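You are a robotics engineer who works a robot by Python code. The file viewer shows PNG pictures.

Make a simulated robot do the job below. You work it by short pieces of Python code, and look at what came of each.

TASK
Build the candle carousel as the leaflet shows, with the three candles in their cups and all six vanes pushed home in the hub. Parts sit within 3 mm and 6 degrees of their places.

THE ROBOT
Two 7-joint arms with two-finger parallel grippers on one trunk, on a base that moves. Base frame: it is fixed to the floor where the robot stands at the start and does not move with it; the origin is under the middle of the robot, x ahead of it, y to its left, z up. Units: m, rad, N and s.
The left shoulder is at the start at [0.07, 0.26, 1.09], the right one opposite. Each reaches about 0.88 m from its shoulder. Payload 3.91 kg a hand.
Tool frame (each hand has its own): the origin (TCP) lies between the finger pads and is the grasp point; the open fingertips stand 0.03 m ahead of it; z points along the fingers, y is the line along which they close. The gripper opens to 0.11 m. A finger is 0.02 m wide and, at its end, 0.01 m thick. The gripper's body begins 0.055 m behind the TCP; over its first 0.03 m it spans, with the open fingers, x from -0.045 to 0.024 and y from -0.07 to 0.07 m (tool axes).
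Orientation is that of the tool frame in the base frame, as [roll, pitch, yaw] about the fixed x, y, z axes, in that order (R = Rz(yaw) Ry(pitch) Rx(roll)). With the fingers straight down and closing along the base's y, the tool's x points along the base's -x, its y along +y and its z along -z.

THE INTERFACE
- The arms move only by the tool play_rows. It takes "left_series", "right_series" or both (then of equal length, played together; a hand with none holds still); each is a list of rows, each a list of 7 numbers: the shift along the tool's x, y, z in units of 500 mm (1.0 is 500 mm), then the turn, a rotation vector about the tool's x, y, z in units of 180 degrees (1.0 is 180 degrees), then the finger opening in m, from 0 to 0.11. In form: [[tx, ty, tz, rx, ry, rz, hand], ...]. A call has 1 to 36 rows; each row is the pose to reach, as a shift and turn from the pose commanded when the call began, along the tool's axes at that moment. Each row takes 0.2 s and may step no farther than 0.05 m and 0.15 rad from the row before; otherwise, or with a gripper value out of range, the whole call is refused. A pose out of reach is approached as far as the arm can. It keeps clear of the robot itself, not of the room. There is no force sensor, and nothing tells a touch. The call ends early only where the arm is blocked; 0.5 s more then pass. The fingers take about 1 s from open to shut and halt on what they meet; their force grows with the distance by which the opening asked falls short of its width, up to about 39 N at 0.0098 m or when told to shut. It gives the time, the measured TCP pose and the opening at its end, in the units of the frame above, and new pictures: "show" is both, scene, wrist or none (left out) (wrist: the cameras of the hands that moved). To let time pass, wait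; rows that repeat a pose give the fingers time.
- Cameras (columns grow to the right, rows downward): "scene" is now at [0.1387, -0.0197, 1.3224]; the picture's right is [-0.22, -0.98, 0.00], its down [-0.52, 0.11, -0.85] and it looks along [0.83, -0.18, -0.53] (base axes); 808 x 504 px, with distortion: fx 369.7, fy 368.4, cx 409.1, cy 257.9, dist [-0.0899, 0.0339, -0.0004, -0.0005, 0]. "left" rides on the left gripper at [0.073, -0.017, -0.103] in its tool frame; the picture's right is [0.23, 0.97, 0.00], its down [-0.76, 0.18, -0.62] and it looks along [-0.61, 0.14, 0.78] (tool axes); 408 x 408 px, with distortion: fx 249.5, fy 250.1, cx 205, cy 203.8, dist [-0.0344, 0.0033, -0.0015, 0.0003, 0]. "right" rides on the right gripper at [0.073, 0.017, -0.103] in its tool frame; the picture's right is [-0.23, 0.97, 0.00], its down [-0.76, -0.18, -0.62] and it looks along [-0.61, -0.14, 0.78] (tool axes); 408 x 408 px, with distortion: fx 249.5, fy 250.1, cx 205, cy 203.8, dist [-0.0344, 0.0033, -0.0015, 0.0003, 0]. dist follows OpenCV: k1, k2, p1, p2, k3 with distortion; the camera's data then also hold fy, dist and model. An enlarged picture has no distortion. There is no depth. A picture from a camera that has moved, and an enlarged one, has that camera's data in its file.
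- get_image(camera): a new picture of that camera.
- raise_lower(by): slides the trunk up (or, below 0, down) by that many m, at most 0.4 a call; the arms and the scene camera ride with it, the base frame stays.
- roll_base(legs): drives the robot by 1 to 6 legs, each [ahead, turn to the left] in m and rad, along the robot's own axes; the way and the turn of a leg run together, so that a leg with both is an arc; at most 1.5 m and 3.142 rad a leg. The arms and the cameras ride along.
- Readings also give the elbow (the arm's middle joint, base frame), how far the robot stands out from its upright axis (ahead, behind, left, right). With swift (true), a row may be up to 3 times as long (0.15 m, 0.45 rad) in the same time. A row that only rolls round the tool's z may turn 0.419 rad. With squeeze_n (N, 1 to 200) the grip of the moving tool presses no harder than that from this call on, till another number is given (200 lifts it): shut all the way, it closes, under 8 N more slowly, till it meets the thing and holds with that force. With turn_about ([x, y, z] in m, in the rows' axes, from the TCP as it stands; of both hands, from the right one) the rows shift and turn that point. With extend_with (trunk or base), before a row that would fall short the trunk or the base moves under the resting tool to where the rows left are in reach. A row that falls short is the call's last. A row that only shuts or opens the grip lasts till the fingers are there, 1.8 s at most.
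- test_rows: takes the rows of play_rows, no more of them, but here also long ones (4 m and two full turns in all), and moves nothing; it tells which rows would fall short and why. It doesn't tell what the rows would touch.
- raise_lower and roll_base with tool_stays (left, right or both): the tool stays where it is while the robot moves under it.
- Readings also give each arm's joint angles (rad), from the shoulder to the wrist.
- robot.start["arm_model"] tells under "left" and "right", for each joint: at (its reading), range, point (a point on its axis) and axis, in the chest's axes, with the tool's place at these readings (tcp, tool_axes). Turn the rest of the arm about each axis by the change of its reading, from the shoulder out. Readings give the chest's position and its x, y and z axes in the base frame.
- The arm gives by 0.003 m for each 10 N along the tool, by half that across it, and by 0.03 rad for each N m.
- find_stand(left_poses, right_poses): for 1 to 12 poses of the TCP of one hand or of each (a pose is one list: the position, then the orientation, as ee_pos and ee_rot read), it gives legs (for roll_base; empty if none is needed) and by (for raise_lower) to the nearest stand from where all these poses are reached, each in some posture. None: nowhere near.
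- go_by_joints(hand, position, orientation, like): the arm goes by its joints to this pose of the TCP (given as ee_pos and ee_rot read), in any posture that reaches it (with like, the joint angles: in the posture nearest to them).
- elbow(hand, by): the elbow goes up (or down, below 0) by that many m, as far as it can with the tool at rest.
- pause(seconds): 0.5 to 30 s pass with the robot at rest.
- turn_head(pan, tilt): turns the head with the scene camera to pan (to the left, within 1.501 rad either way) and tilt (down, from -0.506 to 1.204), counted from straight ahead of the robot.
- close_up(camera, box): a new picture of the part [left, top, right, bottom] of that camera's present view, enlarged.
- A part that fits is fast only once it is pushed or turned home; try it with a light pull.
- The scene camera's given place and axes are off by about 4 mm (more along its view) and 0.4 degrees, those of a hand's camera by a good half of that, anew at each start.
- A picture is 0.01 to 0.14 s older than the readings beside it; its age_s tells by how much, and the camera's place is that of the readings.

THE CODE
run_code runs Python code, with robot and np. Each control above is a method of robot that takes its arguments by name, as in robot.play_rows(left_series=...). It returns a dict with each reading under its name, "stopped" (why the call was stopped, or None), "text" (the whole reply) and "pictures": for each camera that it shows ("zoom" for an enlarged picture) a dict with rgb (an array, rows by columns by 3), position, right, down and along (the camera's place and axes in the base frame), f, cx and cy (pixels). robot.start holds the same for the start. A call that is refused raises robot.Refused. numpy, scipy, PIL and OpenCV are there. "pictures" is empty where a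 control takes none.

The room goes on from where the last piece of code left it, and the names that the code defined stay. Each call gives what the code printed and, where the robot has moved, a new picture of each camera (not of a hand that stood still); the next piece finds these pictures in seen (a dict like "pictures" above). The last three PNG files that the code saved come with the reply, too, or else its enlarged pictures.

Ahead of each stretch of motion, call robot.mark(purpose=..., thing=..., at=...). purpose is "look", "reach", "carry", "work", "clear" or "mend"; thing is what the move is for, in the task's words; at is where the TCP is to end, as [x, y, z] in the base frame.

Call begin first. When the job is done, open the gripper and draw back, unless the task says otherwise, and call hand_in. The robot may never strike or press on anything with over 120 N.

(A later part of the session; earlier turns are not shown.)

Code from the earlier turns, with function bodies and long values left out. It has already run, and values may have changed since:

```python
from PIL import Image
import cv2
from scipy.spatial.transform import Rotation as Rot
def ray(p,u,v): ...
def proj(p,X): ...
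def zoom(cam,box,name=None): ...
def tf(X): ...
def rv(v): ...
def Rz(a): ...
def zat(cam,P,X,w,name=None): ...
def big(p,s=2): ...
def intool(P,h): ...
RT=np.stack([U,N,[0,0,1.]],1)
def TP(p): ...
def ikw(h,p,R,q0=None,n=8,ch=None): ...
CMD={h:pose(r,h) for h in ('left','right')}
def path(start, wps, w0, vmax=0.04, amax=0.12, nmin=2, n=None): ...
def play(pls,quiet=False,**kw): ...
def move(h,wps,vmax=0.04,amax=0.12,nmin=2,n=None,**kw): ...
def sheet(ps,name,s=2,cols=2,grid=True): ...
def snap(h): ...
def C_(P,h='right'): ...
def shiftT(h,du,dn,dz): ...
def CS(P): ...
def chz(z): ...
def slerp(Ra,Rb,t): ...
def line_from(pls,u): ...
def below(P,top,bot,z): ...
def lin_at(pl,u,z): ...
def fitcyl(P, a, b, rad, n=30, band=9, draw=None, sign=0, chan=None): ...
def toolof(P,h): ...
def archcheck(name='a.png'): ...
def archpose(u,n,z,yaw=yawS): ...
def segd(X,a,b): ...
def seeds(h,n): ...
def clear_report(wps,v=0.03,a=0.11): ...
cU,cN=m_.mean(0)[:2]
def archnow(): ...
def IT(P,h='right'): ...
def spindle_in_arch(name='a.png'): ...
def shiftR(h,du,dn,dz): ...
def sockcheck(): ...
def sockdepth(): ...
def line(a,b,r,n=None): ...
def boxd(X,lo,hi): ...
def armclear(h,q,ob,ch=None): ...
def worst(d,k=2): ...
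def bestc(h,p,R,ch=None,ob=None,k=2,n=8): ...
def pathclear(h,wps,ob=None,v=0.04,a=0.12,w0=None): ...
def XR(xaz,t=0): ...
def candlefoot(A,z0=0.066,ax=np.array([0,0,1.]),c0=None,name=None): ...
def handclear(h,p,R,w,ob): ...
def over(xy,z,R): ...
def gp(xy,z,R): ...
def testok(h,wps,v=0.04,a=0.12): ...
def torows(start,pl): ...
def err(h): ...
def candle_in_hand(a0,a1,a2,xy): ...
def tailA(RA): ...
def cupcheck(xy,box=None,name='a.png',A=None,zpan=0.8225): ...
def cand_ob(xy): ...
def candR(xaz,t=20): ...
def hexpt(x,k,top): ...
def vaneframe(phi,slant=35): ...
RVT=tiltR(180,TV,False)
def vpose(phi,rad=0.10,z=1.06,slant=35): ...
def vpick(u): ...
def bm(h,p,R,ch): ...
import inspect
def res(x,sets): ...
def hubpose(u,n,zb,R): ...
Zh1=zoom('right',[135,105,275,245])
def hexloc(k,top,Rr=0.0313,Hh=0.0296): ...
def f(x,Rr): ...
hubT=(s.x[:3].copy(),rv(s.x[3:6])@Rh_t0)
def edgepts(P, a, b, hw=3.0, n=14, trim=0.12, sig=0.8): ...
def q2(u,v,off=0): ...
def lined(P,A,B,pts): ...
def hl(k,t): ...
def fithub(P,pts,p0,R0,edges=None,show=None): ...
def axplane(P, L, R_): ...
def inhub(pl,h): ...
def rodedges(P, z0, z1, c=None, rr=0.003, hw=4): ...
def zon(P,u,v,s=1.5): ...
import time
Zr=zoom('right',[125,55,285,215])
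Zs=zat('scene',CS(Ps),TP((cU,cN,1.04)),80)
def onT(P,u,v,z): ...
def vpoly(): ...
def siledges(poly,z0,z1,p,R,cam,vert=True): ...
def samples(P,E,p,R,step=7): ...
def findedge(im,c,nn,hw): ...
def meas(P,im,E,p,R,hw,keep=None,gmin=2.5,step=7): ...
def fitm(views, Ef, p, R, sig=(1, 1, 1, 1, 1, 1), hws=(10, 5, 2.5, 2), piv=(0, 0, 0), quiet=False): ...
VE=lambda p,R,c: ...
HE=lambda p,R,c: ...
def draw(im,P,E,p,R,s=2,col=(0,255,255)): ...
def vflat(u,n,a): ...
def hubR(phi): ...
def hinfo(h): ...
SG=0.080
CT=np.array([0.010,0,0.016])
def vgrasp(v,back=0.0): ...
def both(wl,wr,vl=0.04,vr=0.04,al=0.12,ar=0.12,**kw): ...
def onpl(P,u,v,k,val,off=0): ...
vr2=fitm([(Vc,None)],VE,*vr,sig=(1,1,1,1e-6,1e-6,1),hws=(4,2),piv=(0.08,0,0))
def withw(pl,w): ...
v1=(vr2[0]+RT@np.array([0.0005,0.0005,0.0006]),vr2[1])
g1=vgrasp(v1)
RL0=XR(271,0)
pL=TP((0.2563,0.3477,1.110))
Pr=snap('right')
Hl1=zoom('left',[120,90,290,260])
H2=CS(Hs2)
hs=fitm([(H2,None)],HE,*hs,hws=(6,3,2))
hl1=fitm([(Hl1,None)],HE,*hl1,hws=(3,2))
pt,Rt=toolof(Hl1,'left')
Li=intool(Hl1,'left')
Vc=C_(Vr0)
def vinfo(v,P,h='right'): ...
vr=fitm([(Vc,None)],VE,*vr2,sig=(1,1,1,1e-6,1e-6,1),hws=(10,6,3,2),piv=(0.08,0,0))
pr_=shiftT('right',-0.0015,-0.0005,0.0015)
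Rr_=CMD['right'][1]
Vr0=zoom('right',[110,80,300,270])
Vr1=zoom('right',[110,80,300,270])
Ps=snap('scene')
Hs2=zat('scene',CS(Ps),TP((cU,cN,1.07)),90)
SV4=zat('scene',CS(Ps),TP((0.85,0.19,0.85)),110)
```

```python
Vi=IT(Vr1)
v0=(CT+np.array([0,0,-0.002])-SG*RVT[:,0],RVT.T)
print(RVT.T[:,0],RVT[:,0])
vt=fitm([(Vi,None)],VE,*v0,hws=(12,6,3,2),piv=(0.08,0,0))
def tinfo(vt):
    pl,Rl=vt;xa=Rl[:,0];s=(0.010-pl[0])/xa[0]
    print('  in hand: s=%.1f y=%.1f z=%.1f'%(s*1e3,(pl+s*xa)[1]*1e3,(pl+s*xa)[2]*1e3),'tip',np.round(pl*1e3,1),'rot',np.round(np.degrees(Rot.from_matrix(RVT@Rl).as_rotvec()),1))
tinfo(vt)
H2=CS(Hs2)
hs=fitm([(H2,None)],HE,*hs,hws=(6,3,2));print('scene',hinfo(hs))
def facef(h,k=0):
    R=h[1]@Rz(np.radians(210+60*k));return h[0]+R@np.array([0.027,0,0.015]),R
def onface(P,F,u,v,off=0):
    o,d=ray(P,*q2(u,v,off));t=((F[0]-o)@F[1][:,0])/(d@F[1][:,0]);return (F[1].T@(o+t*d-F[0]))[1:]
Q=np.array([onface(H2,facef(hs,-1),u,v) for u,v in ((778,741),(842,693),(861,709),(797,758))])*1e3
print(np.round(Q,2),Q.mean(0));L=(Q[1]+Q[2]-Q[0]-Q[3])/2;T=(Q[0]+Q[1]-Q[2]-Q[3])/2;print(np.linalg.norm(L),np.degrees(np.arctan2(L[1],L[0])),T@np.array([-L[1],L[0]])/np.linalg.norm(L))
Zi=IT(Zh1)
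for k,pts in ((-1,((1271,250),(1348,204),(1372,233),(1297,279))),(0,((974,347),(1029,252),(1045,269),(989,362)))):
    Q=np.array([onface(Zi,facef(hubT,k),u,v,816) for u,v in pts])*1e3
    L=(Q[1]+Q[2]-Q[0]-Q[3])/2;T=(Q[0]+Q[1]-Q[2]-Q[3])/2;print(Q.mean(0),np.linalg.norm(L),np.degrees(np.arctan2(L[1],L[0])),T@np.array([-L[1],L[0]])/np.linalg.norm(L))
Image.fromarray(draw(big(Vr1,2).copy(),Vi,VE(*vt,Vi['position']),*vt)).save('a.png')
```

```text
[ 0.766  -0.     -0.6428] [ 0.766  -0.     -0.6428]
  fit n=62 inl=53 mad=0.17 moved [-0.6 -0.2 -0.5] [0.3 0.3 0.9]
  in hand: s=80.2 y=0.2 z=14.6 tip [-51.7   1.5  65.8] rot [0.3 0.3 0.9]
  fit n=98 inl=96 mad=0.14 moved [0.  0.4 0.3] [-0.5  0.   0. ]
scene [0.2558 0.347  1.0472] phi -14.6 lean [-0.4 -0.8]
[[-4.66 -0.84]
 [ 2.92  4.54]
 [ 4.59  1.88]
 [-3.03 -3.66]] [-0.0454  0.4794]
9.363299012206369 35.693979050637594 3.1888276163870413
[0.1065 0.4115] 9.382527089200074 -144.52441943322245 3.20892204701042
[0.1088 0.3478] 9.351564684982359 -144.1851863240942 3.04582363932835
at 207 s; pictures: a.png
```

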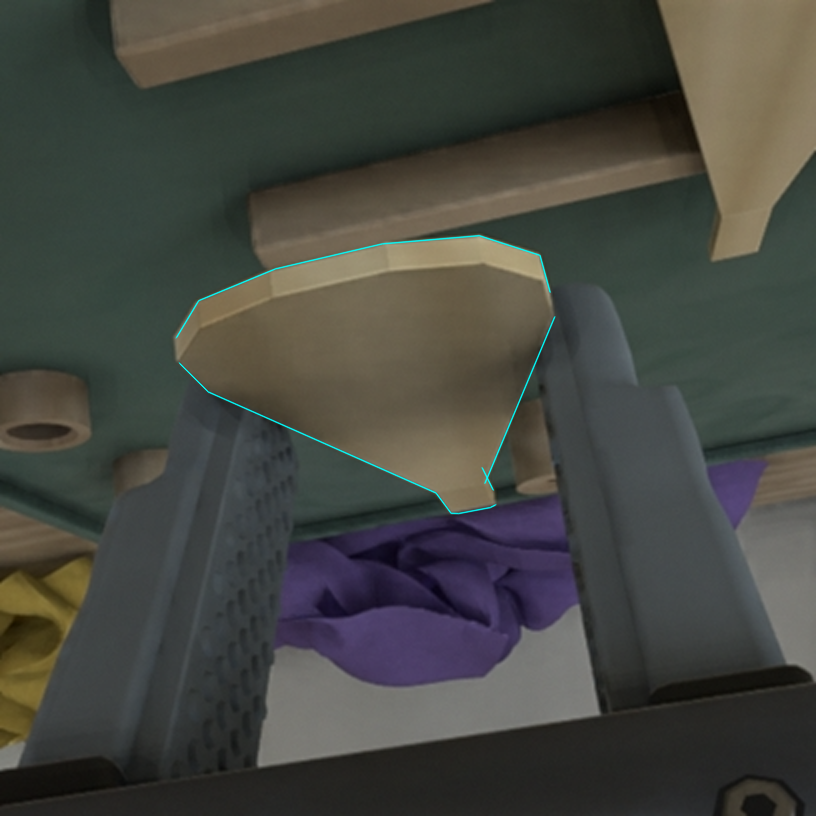

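```python
SL=np.radians(35.3)
def slotf(h,k=0):
    R=h[1]@Rz(np.radians(210+60*k));return h[0]+R@np.array([0.027,0,0.0153]),R@Rot.from_euler('x',SL).as_matrix()
def VE(p,R,c):
    E=siledges(vpoly(),-0.0015,0.0015,p,R,c,False);cl=R.T@(c-p)
    E=[e for e in E if not(e[0][0]<0.0016 and e[1][0]<0.0016)]
    if cl[2]/max(cl[0],1e-6)<0.6: E.append((np.array([0.0015,0.0042,0.0015]),np.array([0.0015,-0.0042,0.0015])))
    else: E.append((np.array([0,0.0032,0.0006]),np.array([0,-0.0032,0.0006])))
    if cl[0]>3*abs(cl[2]): E=[e for e in E if not(max(e[0][0],e[1][0])<0.095 and e[0][2]<0)]   # hidden lower edges at a grazing view
    return E
vt=fitm([(Vi,None)],VE,*vt,hws=(3,2),piv=(0.08,0,0));tinfo(vt)
def tool4(S,d,vt):
    R=S[1]@vt[1].T;return S[0]+d*S[1][:,0]-R@vt[0],R
hub0=(TP((0.2562,0.3474,1.0465)),hubR(-15.0));S0=slotf(hub0)
def carrypath(S,vt,d=0.012):
    p0,R0=CMD['right'];e=tool4(S,d,vt);m=tool4(S,0.10,vt);t0=tf(p0)
    mid=TP((0.5*(t0[0]+tf(m[0])[0])+0.01,0.225,1.01))
    return [(mid,slerp(R0,e[1],0.5)),(m[0]+np.array([0,0,0.002]),slerp(R0,e[1],0.95)),(tool4(S,0.04,vt)[0],e[1]),e]
wr=carrypath(S0,vt);print([tf(w[0]) for w in wr]);print(testok('right',wr+[tool4(S0,-0.026,vt)]));pathclear('right',wr+[tool4(S0,-0.022,vt)])
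# the left hand as an obstacle, for each of its six headings
def handob(h,p,R,w=0.02):
    sy=1 if h=='right' else -1;L=[]
    for z in np.arange(-0.05,0.025,0.01):
        for y in (-1,1): L.append((0,y*(w/2+0.007),z,0.012))
    for y in np.arange(-0.055,0.056,0.011):
        for z in (-0.07,-0.10): L.append((0,y,z,0.028))
    L+=[(-0.025,0,-0.075,0.028),(-0.025,0,-0.10,0.028),(0.08,0.019*sy,-0.113,0.023),(0.055,0.012*sy,-0.118,0.013),(0,0,-0.15,0.046),(0,0,-0.19,0.058)]
    L=np.array(L);return np.c_[[tf(p+R@x) for x in L[:,:3]],L[:,3]]
for i in range(6):
    ob={'L':handob('left',pL,XR(271-60*i,0))};print(i,worst(handclear('right',*tool4(S0,-0.022,vt),0.046,ob)),worst(armclear('right',ikw('right',*tool4(S0,-0.022,vt),q0=np.array([1.4,0.1,-1.5,1.4,-0.7,-0.5,0.9]))[0],ob)))
```

```text
fit n=62 inl=55 mad=0.14 moved [-0.  0. -0.] [-0.  0. -0.]
  in hand: s=80.2 y=0.2 z=14.6 tip [-51.7   1.4  65.8] rot [0.3 0.3 0.9]
[array([0.6677, 0.225 , 1.01  ]), array([0.4554, 0.2837, 1.0784]), array([0.3974, 0.2993, 1.0764]), array([0.3704, 0.3065, 1.0764])]
True
clear: [('leaflet/body', 30, 26), ('spindle/fing', 56, 31), ('arch/fing', 61, 31), ('trees/fing', 135, 31), ('candC/fing', 164, 31)] of 32
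0 L/body 25 L/fore 146
1 L/body 31 L/fore 149
2 L/fing 45 L/fore 171
3 L/body 25 L/fore 155
4 L/body 31 L/fore 149
5 L/body 33 L/fore 125
at 207 s; pictures: scene
```

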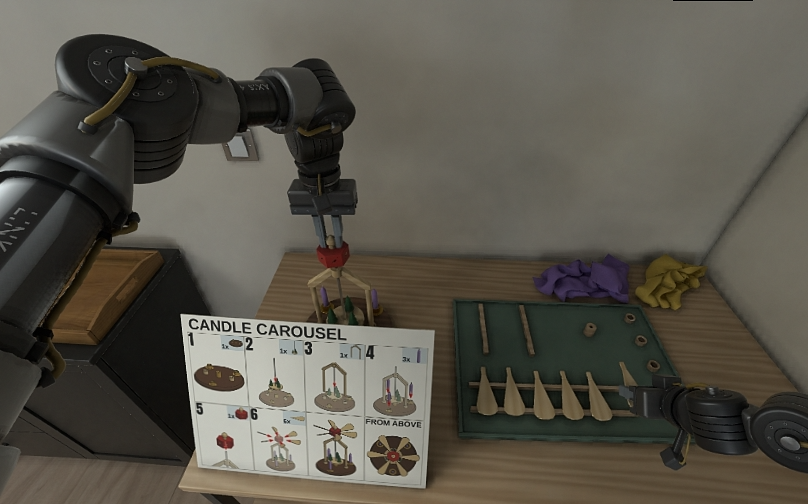

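```python
def carrypath(S,vt,d=0.012):
    p0,R0=CMD['right'];e=tool4(S,d,vt);m=tool4(S,0.10,vt);t0=tf(p0)
    mid=TP((0.5*(t0[0]+tf(m[0])[0])+0.015,0.24,1.01))
    return [(mid,slerp(R0,e[1],0.5)),(m[0]+RT@np.array([0,0.018,0.003]),slerp(R0,e[1],0.95)),(tool4(S,0.04,vt)[0]+RT@np.array([0,0.002,0]),e[1]),e]
wr=carrypath(S0,vt);pathclear('right',wr)
print(onT(CS(Ps),869,660,1.068))
robot.mark(purpose='carry',thing='first vane',at=list(map(float,wr[-1][0])))
r=move('right',wr,vmax=0.04)
def look(S,names=('a.png','b.png')):
    global Ps,Pr,Zr,Zs,Zw
    Ps=snap('scene');Pr=snap('right')
    Zr=zat('right',C_(Pr),S[0],72);Zw=zoom('right',[110,80,300,270])
    Zs=zat('scene',CS(Ps),S[0]+0.022*S[1][:,0],100)
    sheet([Zr,Zw],names[0]);Image.fromarray(big(Zs,2)).save(names[1])
look(S0)
```

```text
clear: [('leaflet/body', 32, 28), ('arch/fing', 83, 30), ('spindle/fing', 90, 30), ('trees/fing', 150, 30), ('candB/fing', 173, 30)] of 31
[0.4525 0.1599 1.068 ]
["right joints allow a turn about the tool's z of: [3.142, -4.712]"]
right t=210.4 tcp [0.3722 0.3093 1.0768] err mm [1.9 2.8 0.4] deg [-0.07  0.24 -0.03] w 0.0359 q [ 1.53  0.08 -1.74  1.44 -0.57 -0.43  1.1 ] chest z 1.3082 stopped None
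at 210 s; pictures: scene, right, a.png, b.png
```

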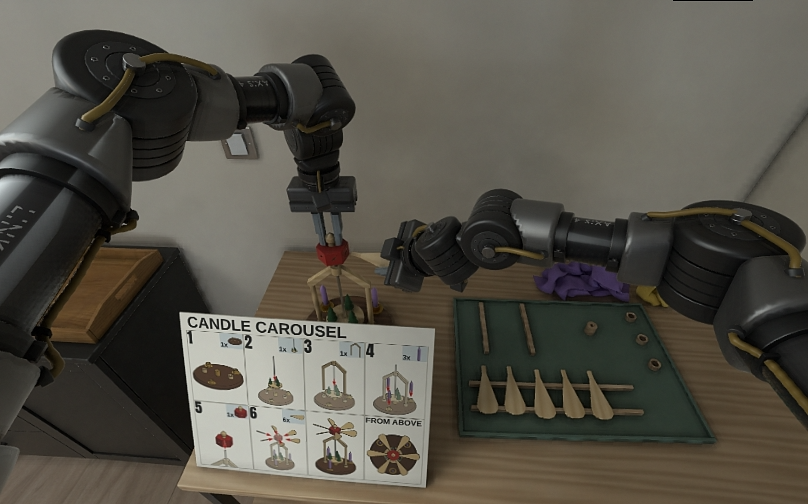

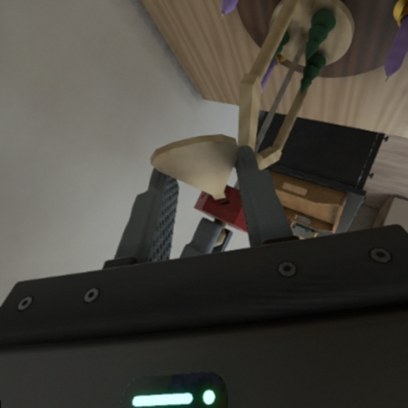

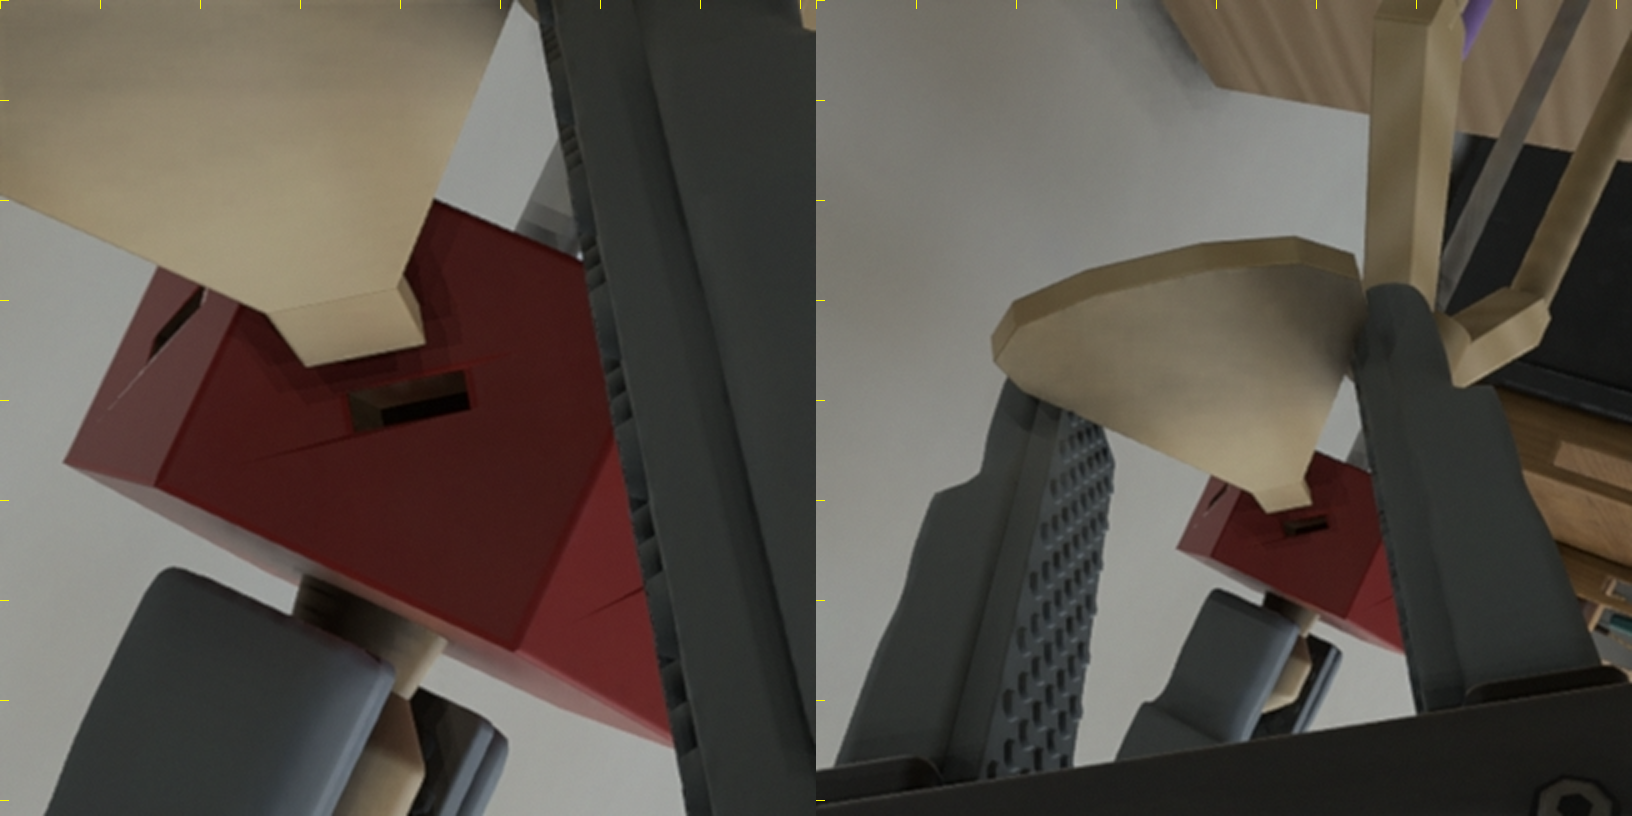

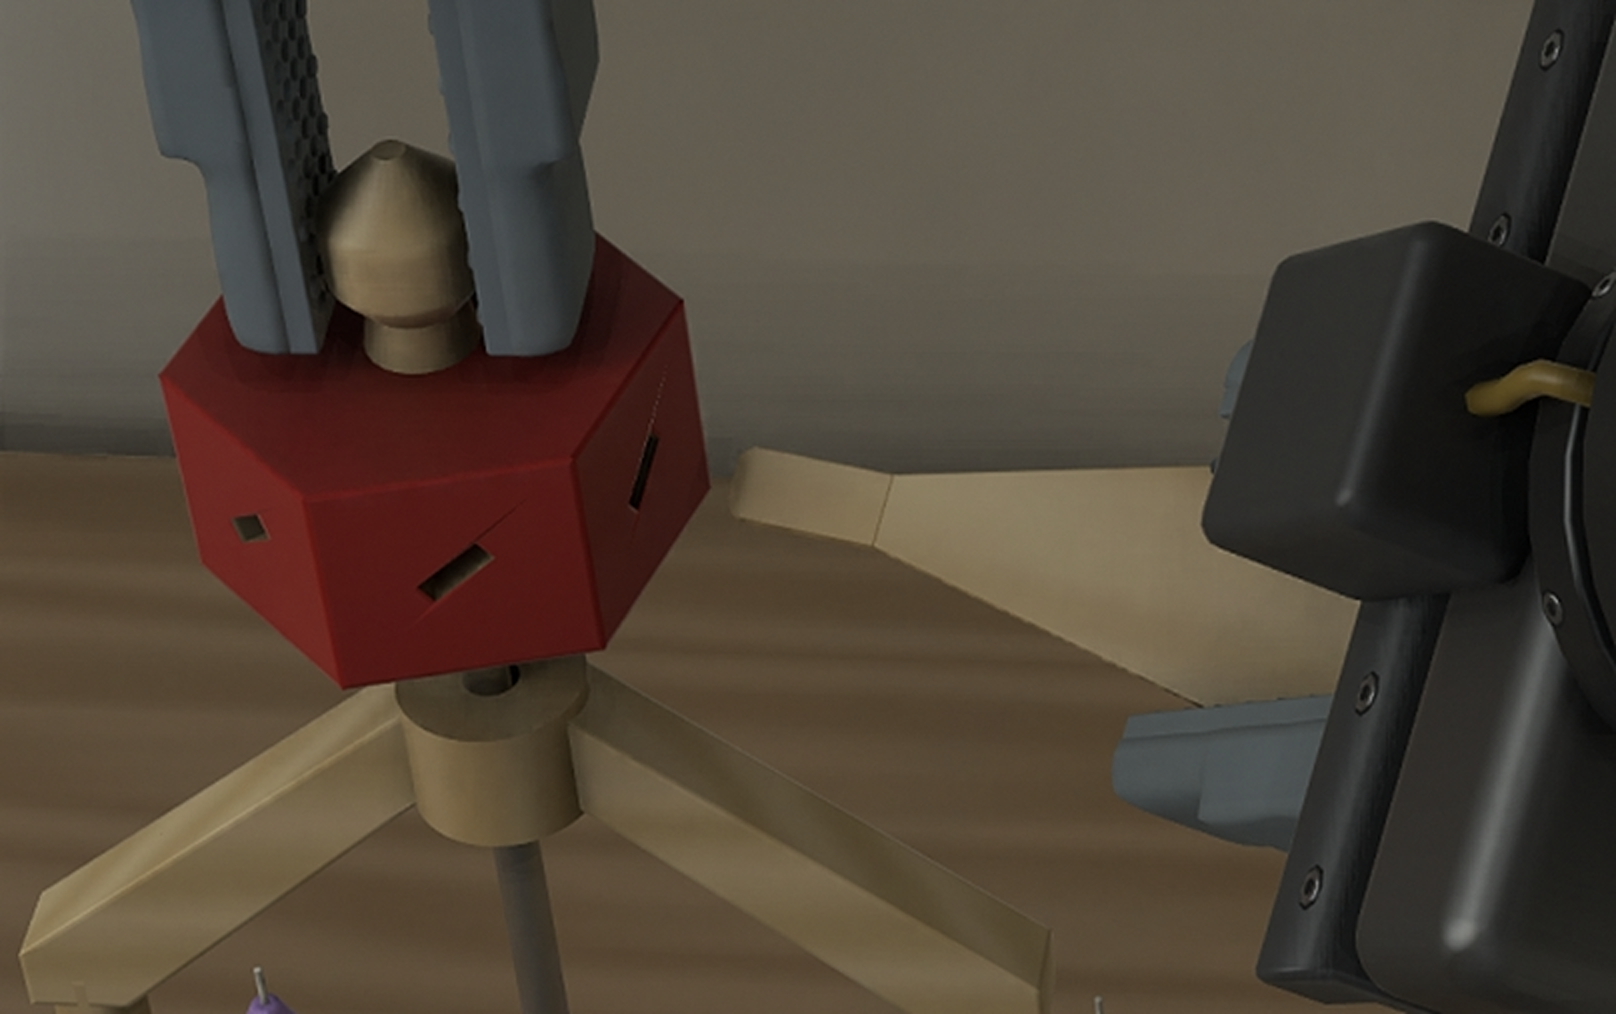

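```python
def slotE(k):
    R=Rz(np.radians(210+60*k));c=R@np.array([0.027,0,0.0153]);Rs=R@Rot.from_euler('x',SL).as_matrix()
    q=[c+Rs@np.array([0,a*0.00467,b*0.00158]) for a,b in ((-1,-1),(1,-1),(1,1),(-1,1))]
    return [(q[i],q[(i+1)%4]) for i in range(4)]
def HEs(ks): return lambda p,R,c:HE(p,R,c)+[e for k in ks for e in slotE(k)]
red=lambda a:np.clip(a[...,:1]-1.25*a[...,1:2],0,None)
def vmask(P,vs,grow=4):
    m=np.zeros(P['rgb'].shape[:2],np.uint8)
    for v in vs:
        for z in (-0.0015,0.0015):
            q=proj(P,v[0]+np.c_[vpoly(),np.full(14,z)]@v[1].T);cv2.fillPoly(m,[np.round(q).astype(np.int32)],1)
    m=cv2.dilate(m,np.ones((2*grow+1,2*grow+1),np.uint8))
    return lambda X,Xw,c:m[np.clip(c[:,1].astype(int),0,m.shape[0]-1),np.clip(c[:,0].astype(int),0,m.shape[1]-1)]==0
def rotd(A,B): return np.degrees(Rot.from_matrix(A.T@B).as_rotvec())
def measure(hub,vt,smin=0.0,others=(),quiet=False,useslot=True,name='c.png'):
    Sc=CS(Zs);Rc=C_(Zr);Wc=C_(Zw);pt,Rt=toolof(Zr,'right');d1=np.radians(1)
    vt=fitm([(IT(Zw),lambda X,Xw,c:X[:,0]>smin),(IT(Zr),lambda X,Xw,c:X[:,0]>smin)],VE,*vt,sig=(.001,.002,.002,d1,2*d1,2*d1),hws=(6,3,2),piv=(0.08,0,0),quiet=quiet)
    vR=(pt+Rt@vt[0],Rt@vt[1])
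    vS=fitm([(Sc,lambda X,Xw,c:(X[:,0]<0.062)&(X[:,0]>=smin))],VE,*vR,sig=(.004,.004,.0005,.1*d1,.1*d1,2*d1),hws=(14,8,4,2),quiet=quiet)
    hS=fitm([(Sc,vmask(Sc,[vS]+list(others)),red)],HEs([0] if useslot else []),*hub,sig=(.003,.003,.003,d1,d1,3*d1),hws=(14,8,4,2),piv=(0,0,0.015),quiet=quiet)
    # start the hand camera's hub from the scene's relative place
    h0=(hS[0]+vR[0]-vS[0],hS[1])
    hR=fitm([(Rc,vmask(Rc,[vR]+list(others),2),red)],HEs([0] if useslot else []),*h0,sig=(.003,.003,.003,.7*d1,.7*d1,.7*d1),hws=(16,10,5,2.5,2),piv=Rz(np.radians(210))@[0.027,0,0.015],quiet=quiet)
    A=0;b=0;S=slotf(hS);ds=[]
    for P,h,v,w in ((Sc,hS,vS,1),(Rc,hR,vR,2)):
        s_=slotf(h);r_=s_[0]-P['position'];r_/=np.linalg.norm(r_);M=w*(np.eye(3)-np.outer(r_,r_));x=max(0,-(s_[1].T@(v[0]-s_[0]))[0])
        dd=v[0]-s_[0];A=A+M;b=b+M@dd;ds.append((M/w,dd))
    d=np.linalg.solve(A,b);dl=S[1].T@d
    rS=rotd(S[1],vS[1]);rR=rotd(slotf(hR)[1],vR[1]);rot=np.array([rR[0],0.5*(rR[1]+rS[1]),rS[2]])
    if not quiet: tinfo(vt);print('  hub scene',hinfo(hS),'| hand',hinfo(hR))
    print('TIP in slot frame (out, across, top) mm',np.round(dl*1e3,2),'misfit',[round(np.linalg.norm(M@(d-dd))*1e3,2) for M,dd in ds],'rot',np.round(rot,1),'(scene',np.round(rS,1),'hand',np.round(rR,1),')')
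    a=draw(draw(big(Zr,2).copy(),Rc,HEs([0])(*hR,Rc['position']),*hR),Rc,VE(*vR,Rc['position']),*vR,col=(0,255,0))
    c=draw(draw(big(Zs,2).copy(),Sc,HEs([0])(*hS,Sc['position']),*hS),Sc,VE(*vS,Sc['position']),*vS,col=(0,255,0))
    Image.fromarray(np.hstack([a,c[100:916,100:1300]])).save(name)
    return dict(d=dl,rot=rot,hub=hS,vt=vt,S=S,vS=vS,vR=vR,hR=hR)
m=measure(hs,vt)
```

```text
fit n=122 inl=119 mad=0.16 moved [0.1 0.1 0. ] [0.  0.  0.1]
  fit n=58 inl=56 mad=0.15 moved [-2.   0.5 -0.1] [0.  0.  0.3]
  fit n=94 inl=94 mad=0.07 moved [ 0.7 -0.3 -0.6] [ 0.2  0.3 -0.2]
  fit n=79 inl=72 mad=0.16 moved [ 1.4 -0.3 -0.5] [-1.3  3.   0.1]
  in hand: s=80.1 y=0.1 z=14.6 tip [-51.6   1.6  65.7] rot [0.4 0.3 1. ]
  hub scene [0.2556 0.3476 1.0466] phi -14.8 lean [-0.4 -0.4] | hand [0.2574 0.3475 1.0445] phi -14.7 lean [-3.5  0.8]
TIP in slot frame (out, across, top) mm [11.08  1.49 -2.82] misfit [np.float64(0.18), np.float64(0.09)] rot [-0.2  1.5 -0.1] (scene [-0.6  0.2 -0.1] hand [-0.2  2.8 -2.3] )
at 210 s; pictures: none, as the robot has not moved
```

```python
import os
print(os.path.abspath('c.png'),os.path.getmtime('c.png'),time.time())
Image.open('c.png').save('d.png')
```

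```text
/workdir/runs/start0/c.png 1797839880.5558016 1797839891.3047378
at 210 s; pictures: none, as the robot has not moved
```

View /workdir/runs/start0/c.png

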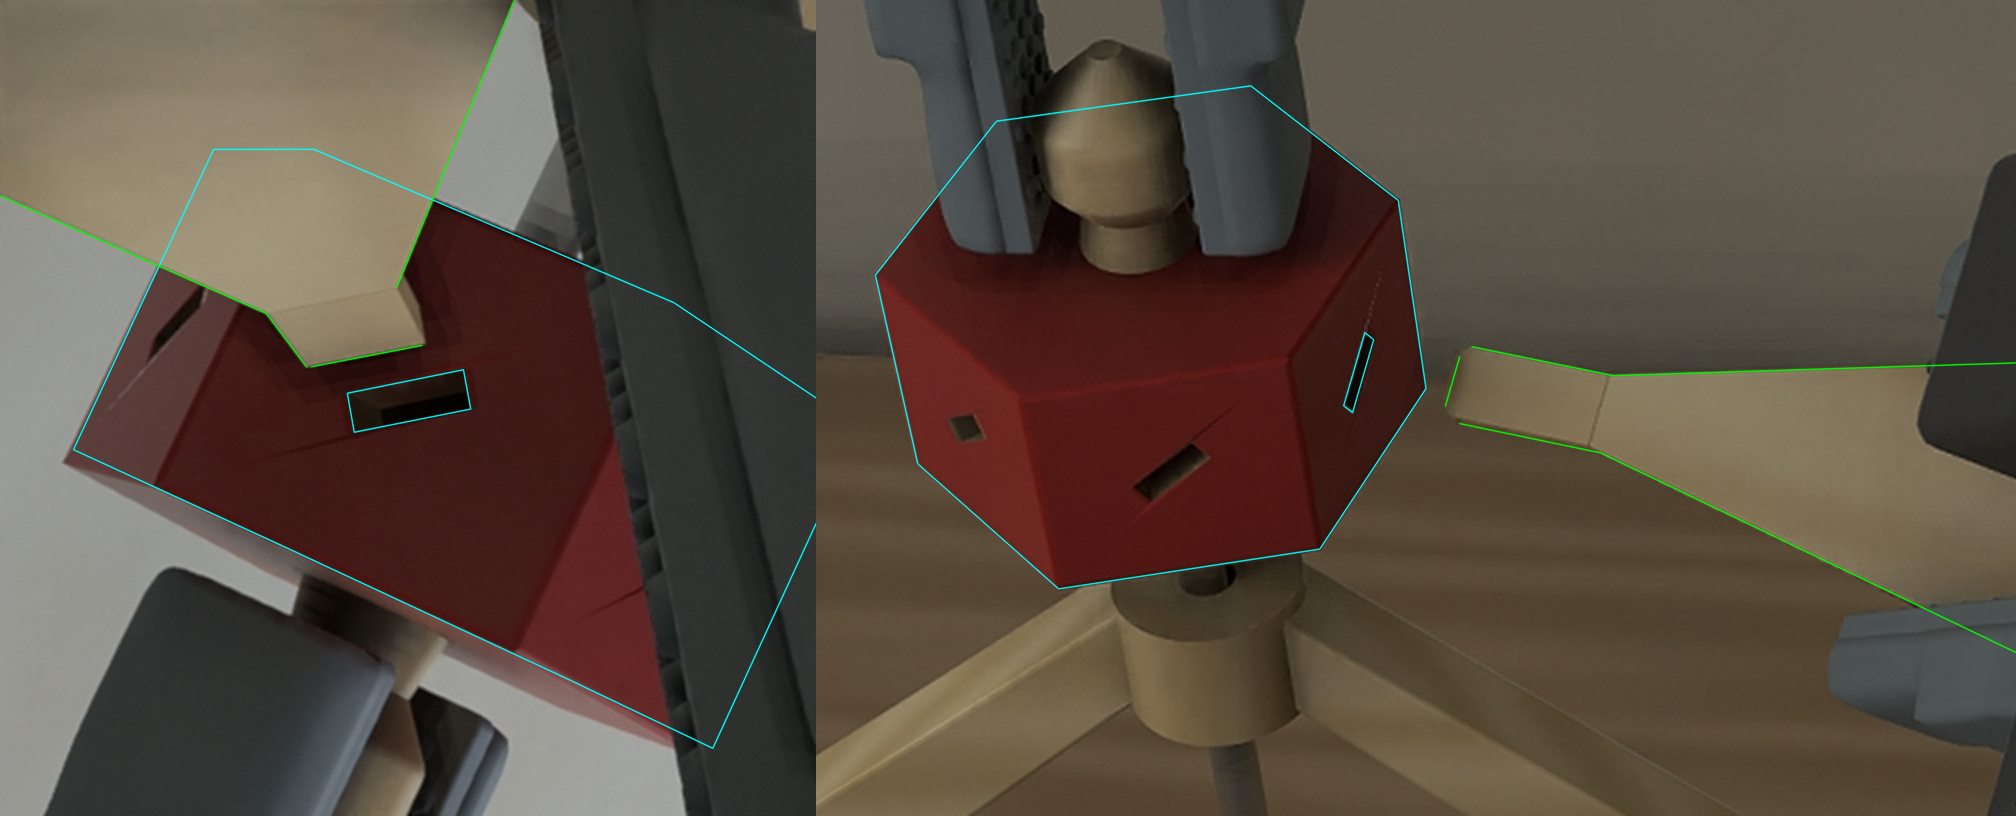

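```python
def HEr(useslot=True):
    def f(p,R,c):
        E=[(hl(3,0),hl(4,0)),(hl(3,1),hl(4,1)),(hl(4,1),hl(5,1)),(hl(2,1),hl(3,1)),(hl(4,0),hl(5,0)),(hl(2,0),hl(3,0)),(hl(5,0),hl(5,1)),(hl(2,0),hl(2,1))]
        return E+(slotE(0) if useslot else [])
    return f
src=inspect.getsource(measure).replace("red)],HEs([0] if useslot else []),*h0,sig=(.003,.003,.003,.7*d1,.7*d1,.7*d1)","red)],HEr(useslot),*h0,sig=(.002,.002,.002,.1*d1,.1*d1,.1*d1)").replace("Rc,HEs([0])(*hR","Rc,HEr()(*hR")
exec(src)
m=measure(hs,vt)
def steer(m,dto,gain=1.0,rgain=0.0,extra=(0,0,0)):
    S=m['S'];p,R=CMD['right'];tip=p+R@m['vt'][0];dl=np.array([dto,0,0])-m['d']*np.array([1,gain,gain])+np.array(extra)
    R2=S[1]@rv(-np.radians(m['rot'])*rgain)@S[1].T@R
    return tip+S[1]@dl-R2@m['vt'][0],R2
e=steer(m,0.003,0.85)
robot.mark(purpose='carry',thing='first vane',at=list(map(float,tool4(S0,-0.02,vt)[0])))
r=move('right',[e],n=3)
look(S0);m=measure(m['hub'],m['vt'],quiet=True)
```

```text
fit n=122 inl=119 mad=0.16 moved [0.1 0.1 0. ] [0.  0.  0.1]
  fit n=58 inl=56 mad=0.15 moved [-2.   0.5 -0.1] [0.  0.  0.3]
  fit n=94 inl=94 mad=0.07 moved [ 0.7 -0.3 -0.6] [ 0.2  0.3 -0.2]
  fit n=91 inl=87 mad=0.13 moved [ 1.7  0.1 -0.7] [ 0.1  0.2 -0.3]
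  in hand: s=80.1 y=0.1 z=14.6 tip [-51.6   1.6  65.7] rot [0.4 0.3 1. ]
  hub scene [0.2556 0.3476 1.0466] phi -14.8 lean [-0.4 -0.4] | hand [0.2562 0.3479 1.0457] phi -15.1 lean [-0.5 -0.2]
TIP in slot frame (out, across, top) mm [11.08  1.68 -2.82] misfit [np.float64(0.01), np.float64(0.0)] rot [-0.4  0.3 -0.1] (scene [-0.6  0.2 -0.1] hand [-0.4  0.4 -0.2] )
["right joints allow a turn about the tool's z of: [3.142, -4.712]"]
right t=211.3 tcp [0.3615 0.3082 1.0761] err mm [-0.3  2.1 -1.3] deg [-0.04  0.36 -0.23] w 0.0359 q [ 1.53  0.06 -1.73  1.42 -0.58 -0.44  1.11] chest z 1.3082 stopped None
TIP in slot frame (out, across, top) mm [ 3.77  0.62 -0.71] misfit [np.float64(0.06), np.float64(0.03)] rot [-0.5  0.4 -0.1] (scene [-0.7  0.3 -0.1] hand [-0.5  0.5 -0.3] )
at 211 s; pictures: scene, right, a.png, b.png
```

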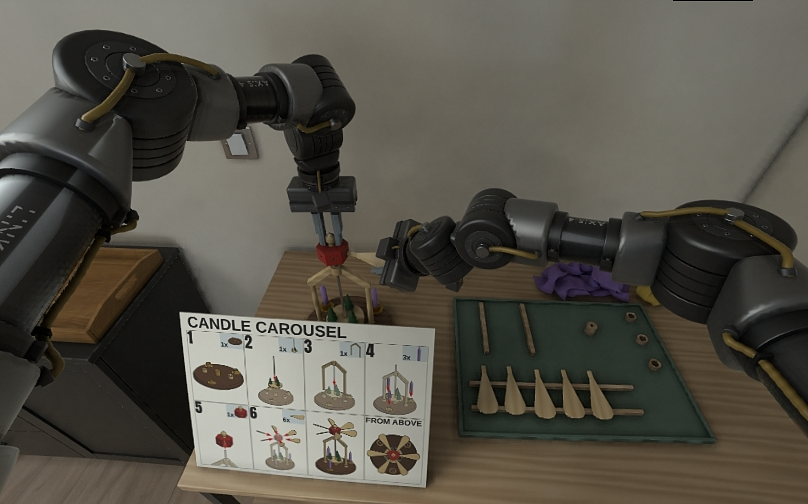

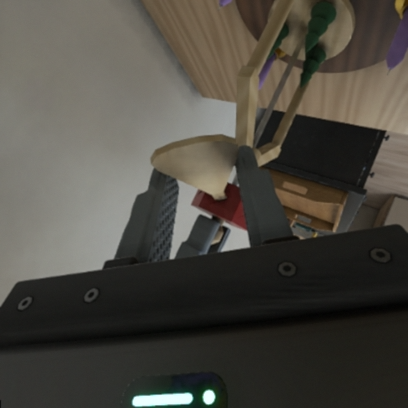

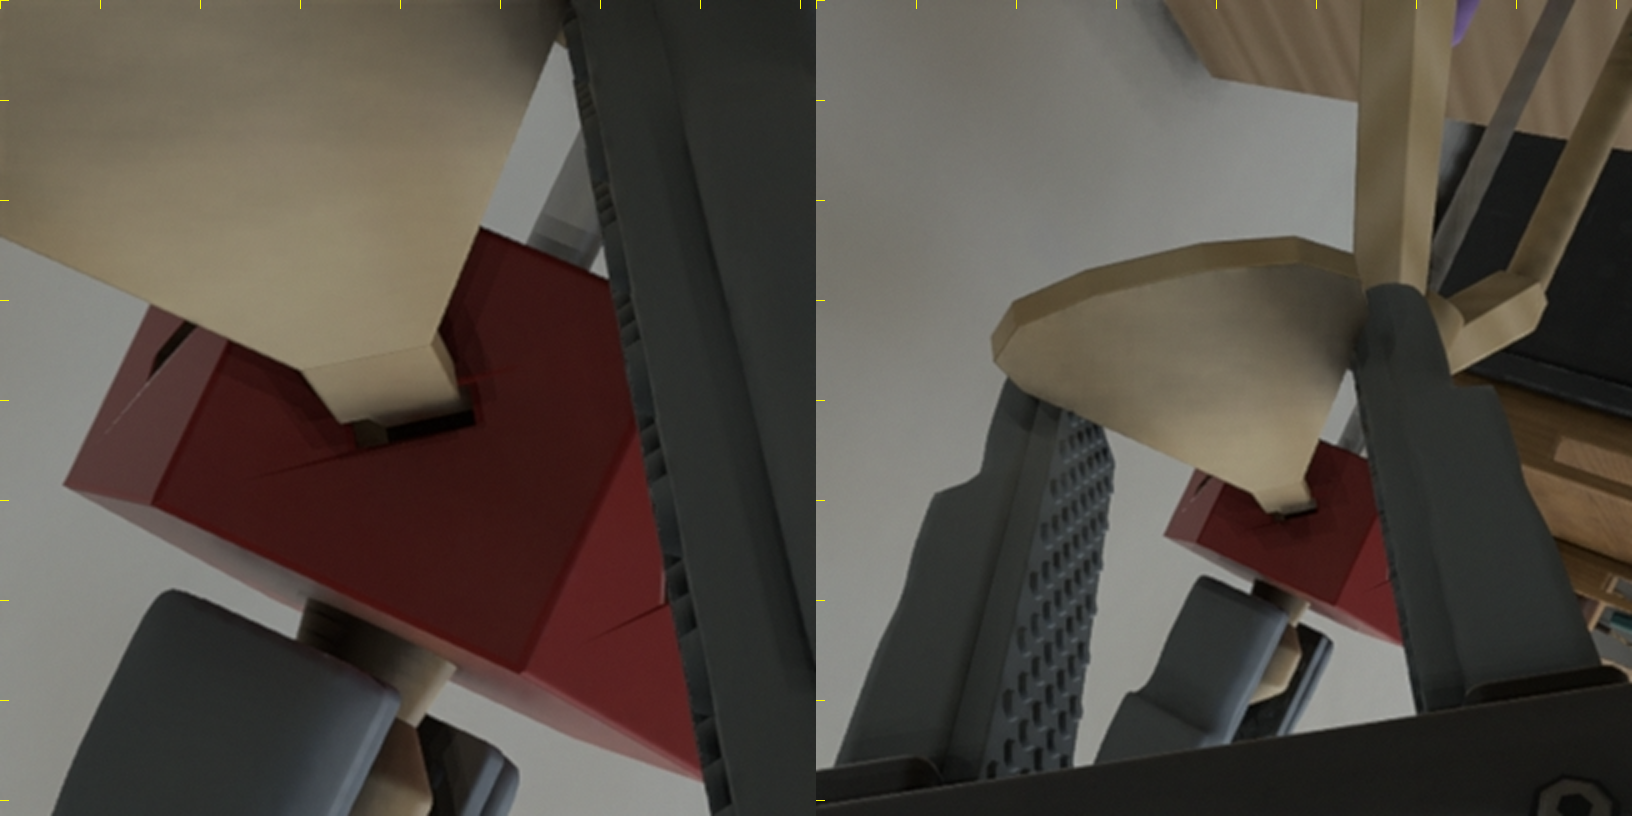

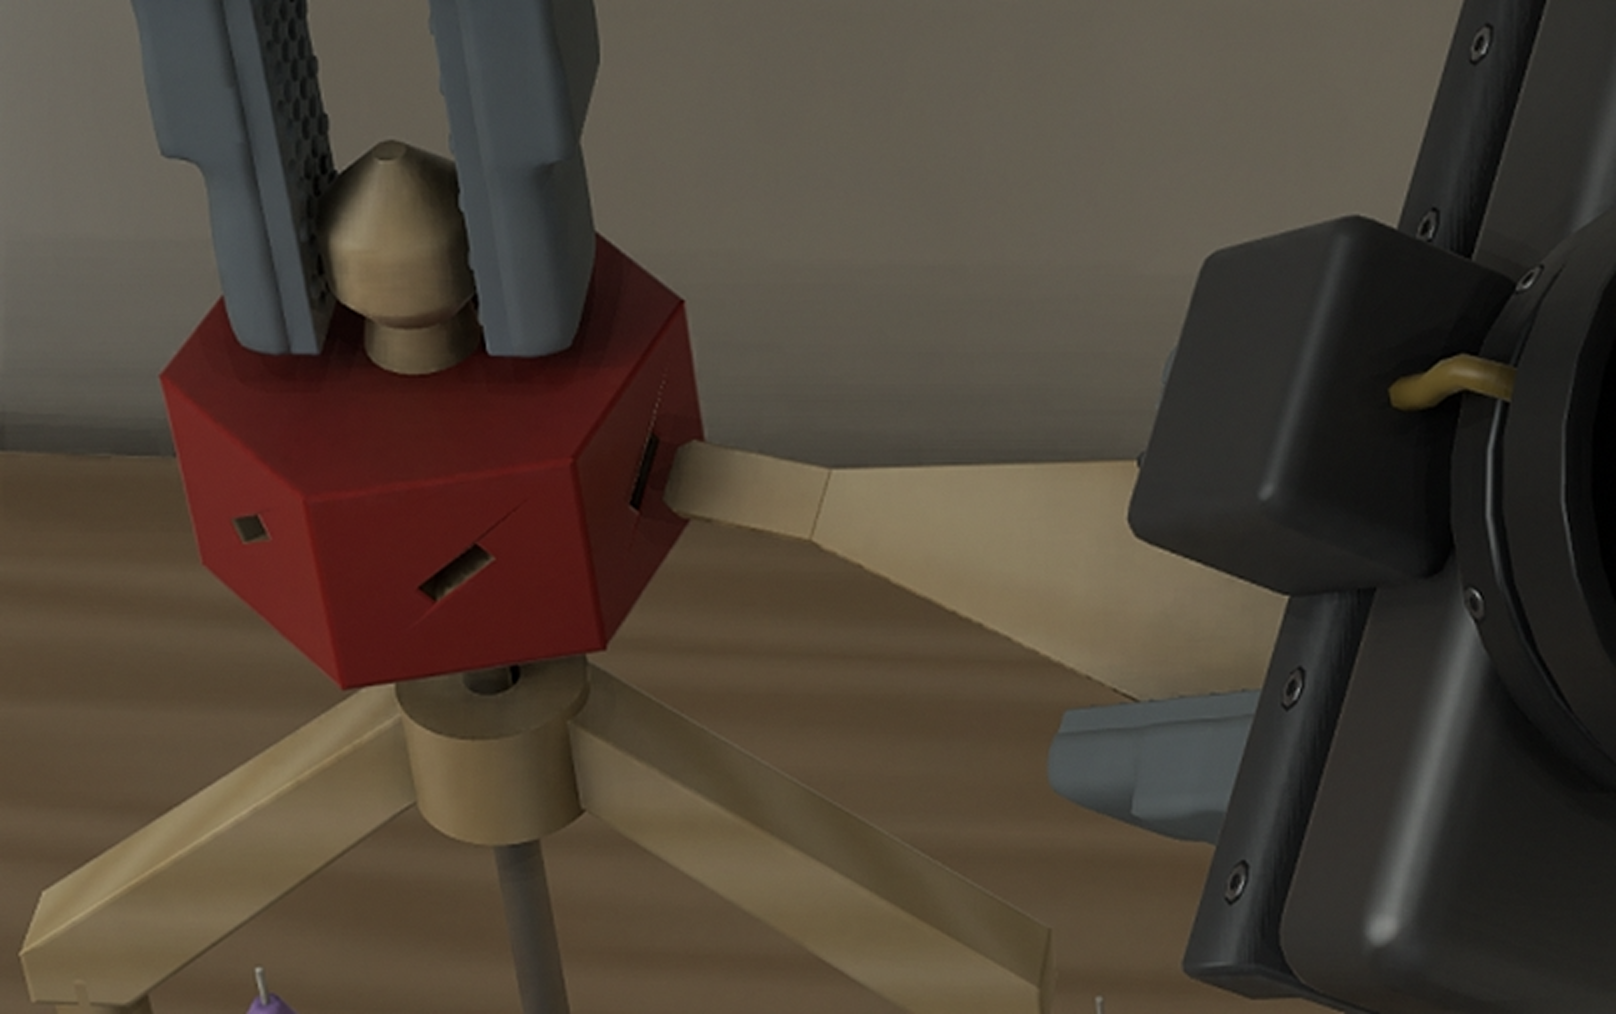

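```python
e1=steer(m,0.002,1.0);e2=steer(m,-0.004,1.0)
robot.mark(purpose='work',thing='first vane',at=list(map(float,tool4(S0,-0.02,vt)[0])))
r=play({'right':[(*e1,0.0)]+path(e1,[e2],0.0,n=3)})
look(S0);m=measure(m['hub'],m['vt'],smin=0.007,quiet=True,useslot=False);tinfo(m['vt']);print(hinfo(m['hub']))
```

```text
["right joints allow a turn about the tool's z of: [3.142, -4.712]"]
right t=212.6 tcp [0.3546 0.3071 1.0775] err mm [ 0.5 -0.1 -0.1] deg [-0.04  0.36 -0.23] w 0.0359 q [ 1.52  0.04 -1.73  1.41 -0.58 -0.44  1.11] chest z 1.3082 stopped None
TIP in slot frame (out, across, top) mm [-3.49 -0.11  0.28] misfit [np.float64(0.04), np.float64(0.02)] rot [-0.3 -0.3 -0.3] (scene [-0.5 -0.3 -0.3] hand [-0.3 -0.3 -0.5] )
  in hand: s=80.2 y=0.1 z=14.8 tip [-51.5   1.5  66.3] rot [0.2 0.  1. ]
[0.2549 0.3475 1.0464] phi -14.8 lean [-0.2 -0.4]
at 213 s; pictures: scene, right, a.png, b.png
```

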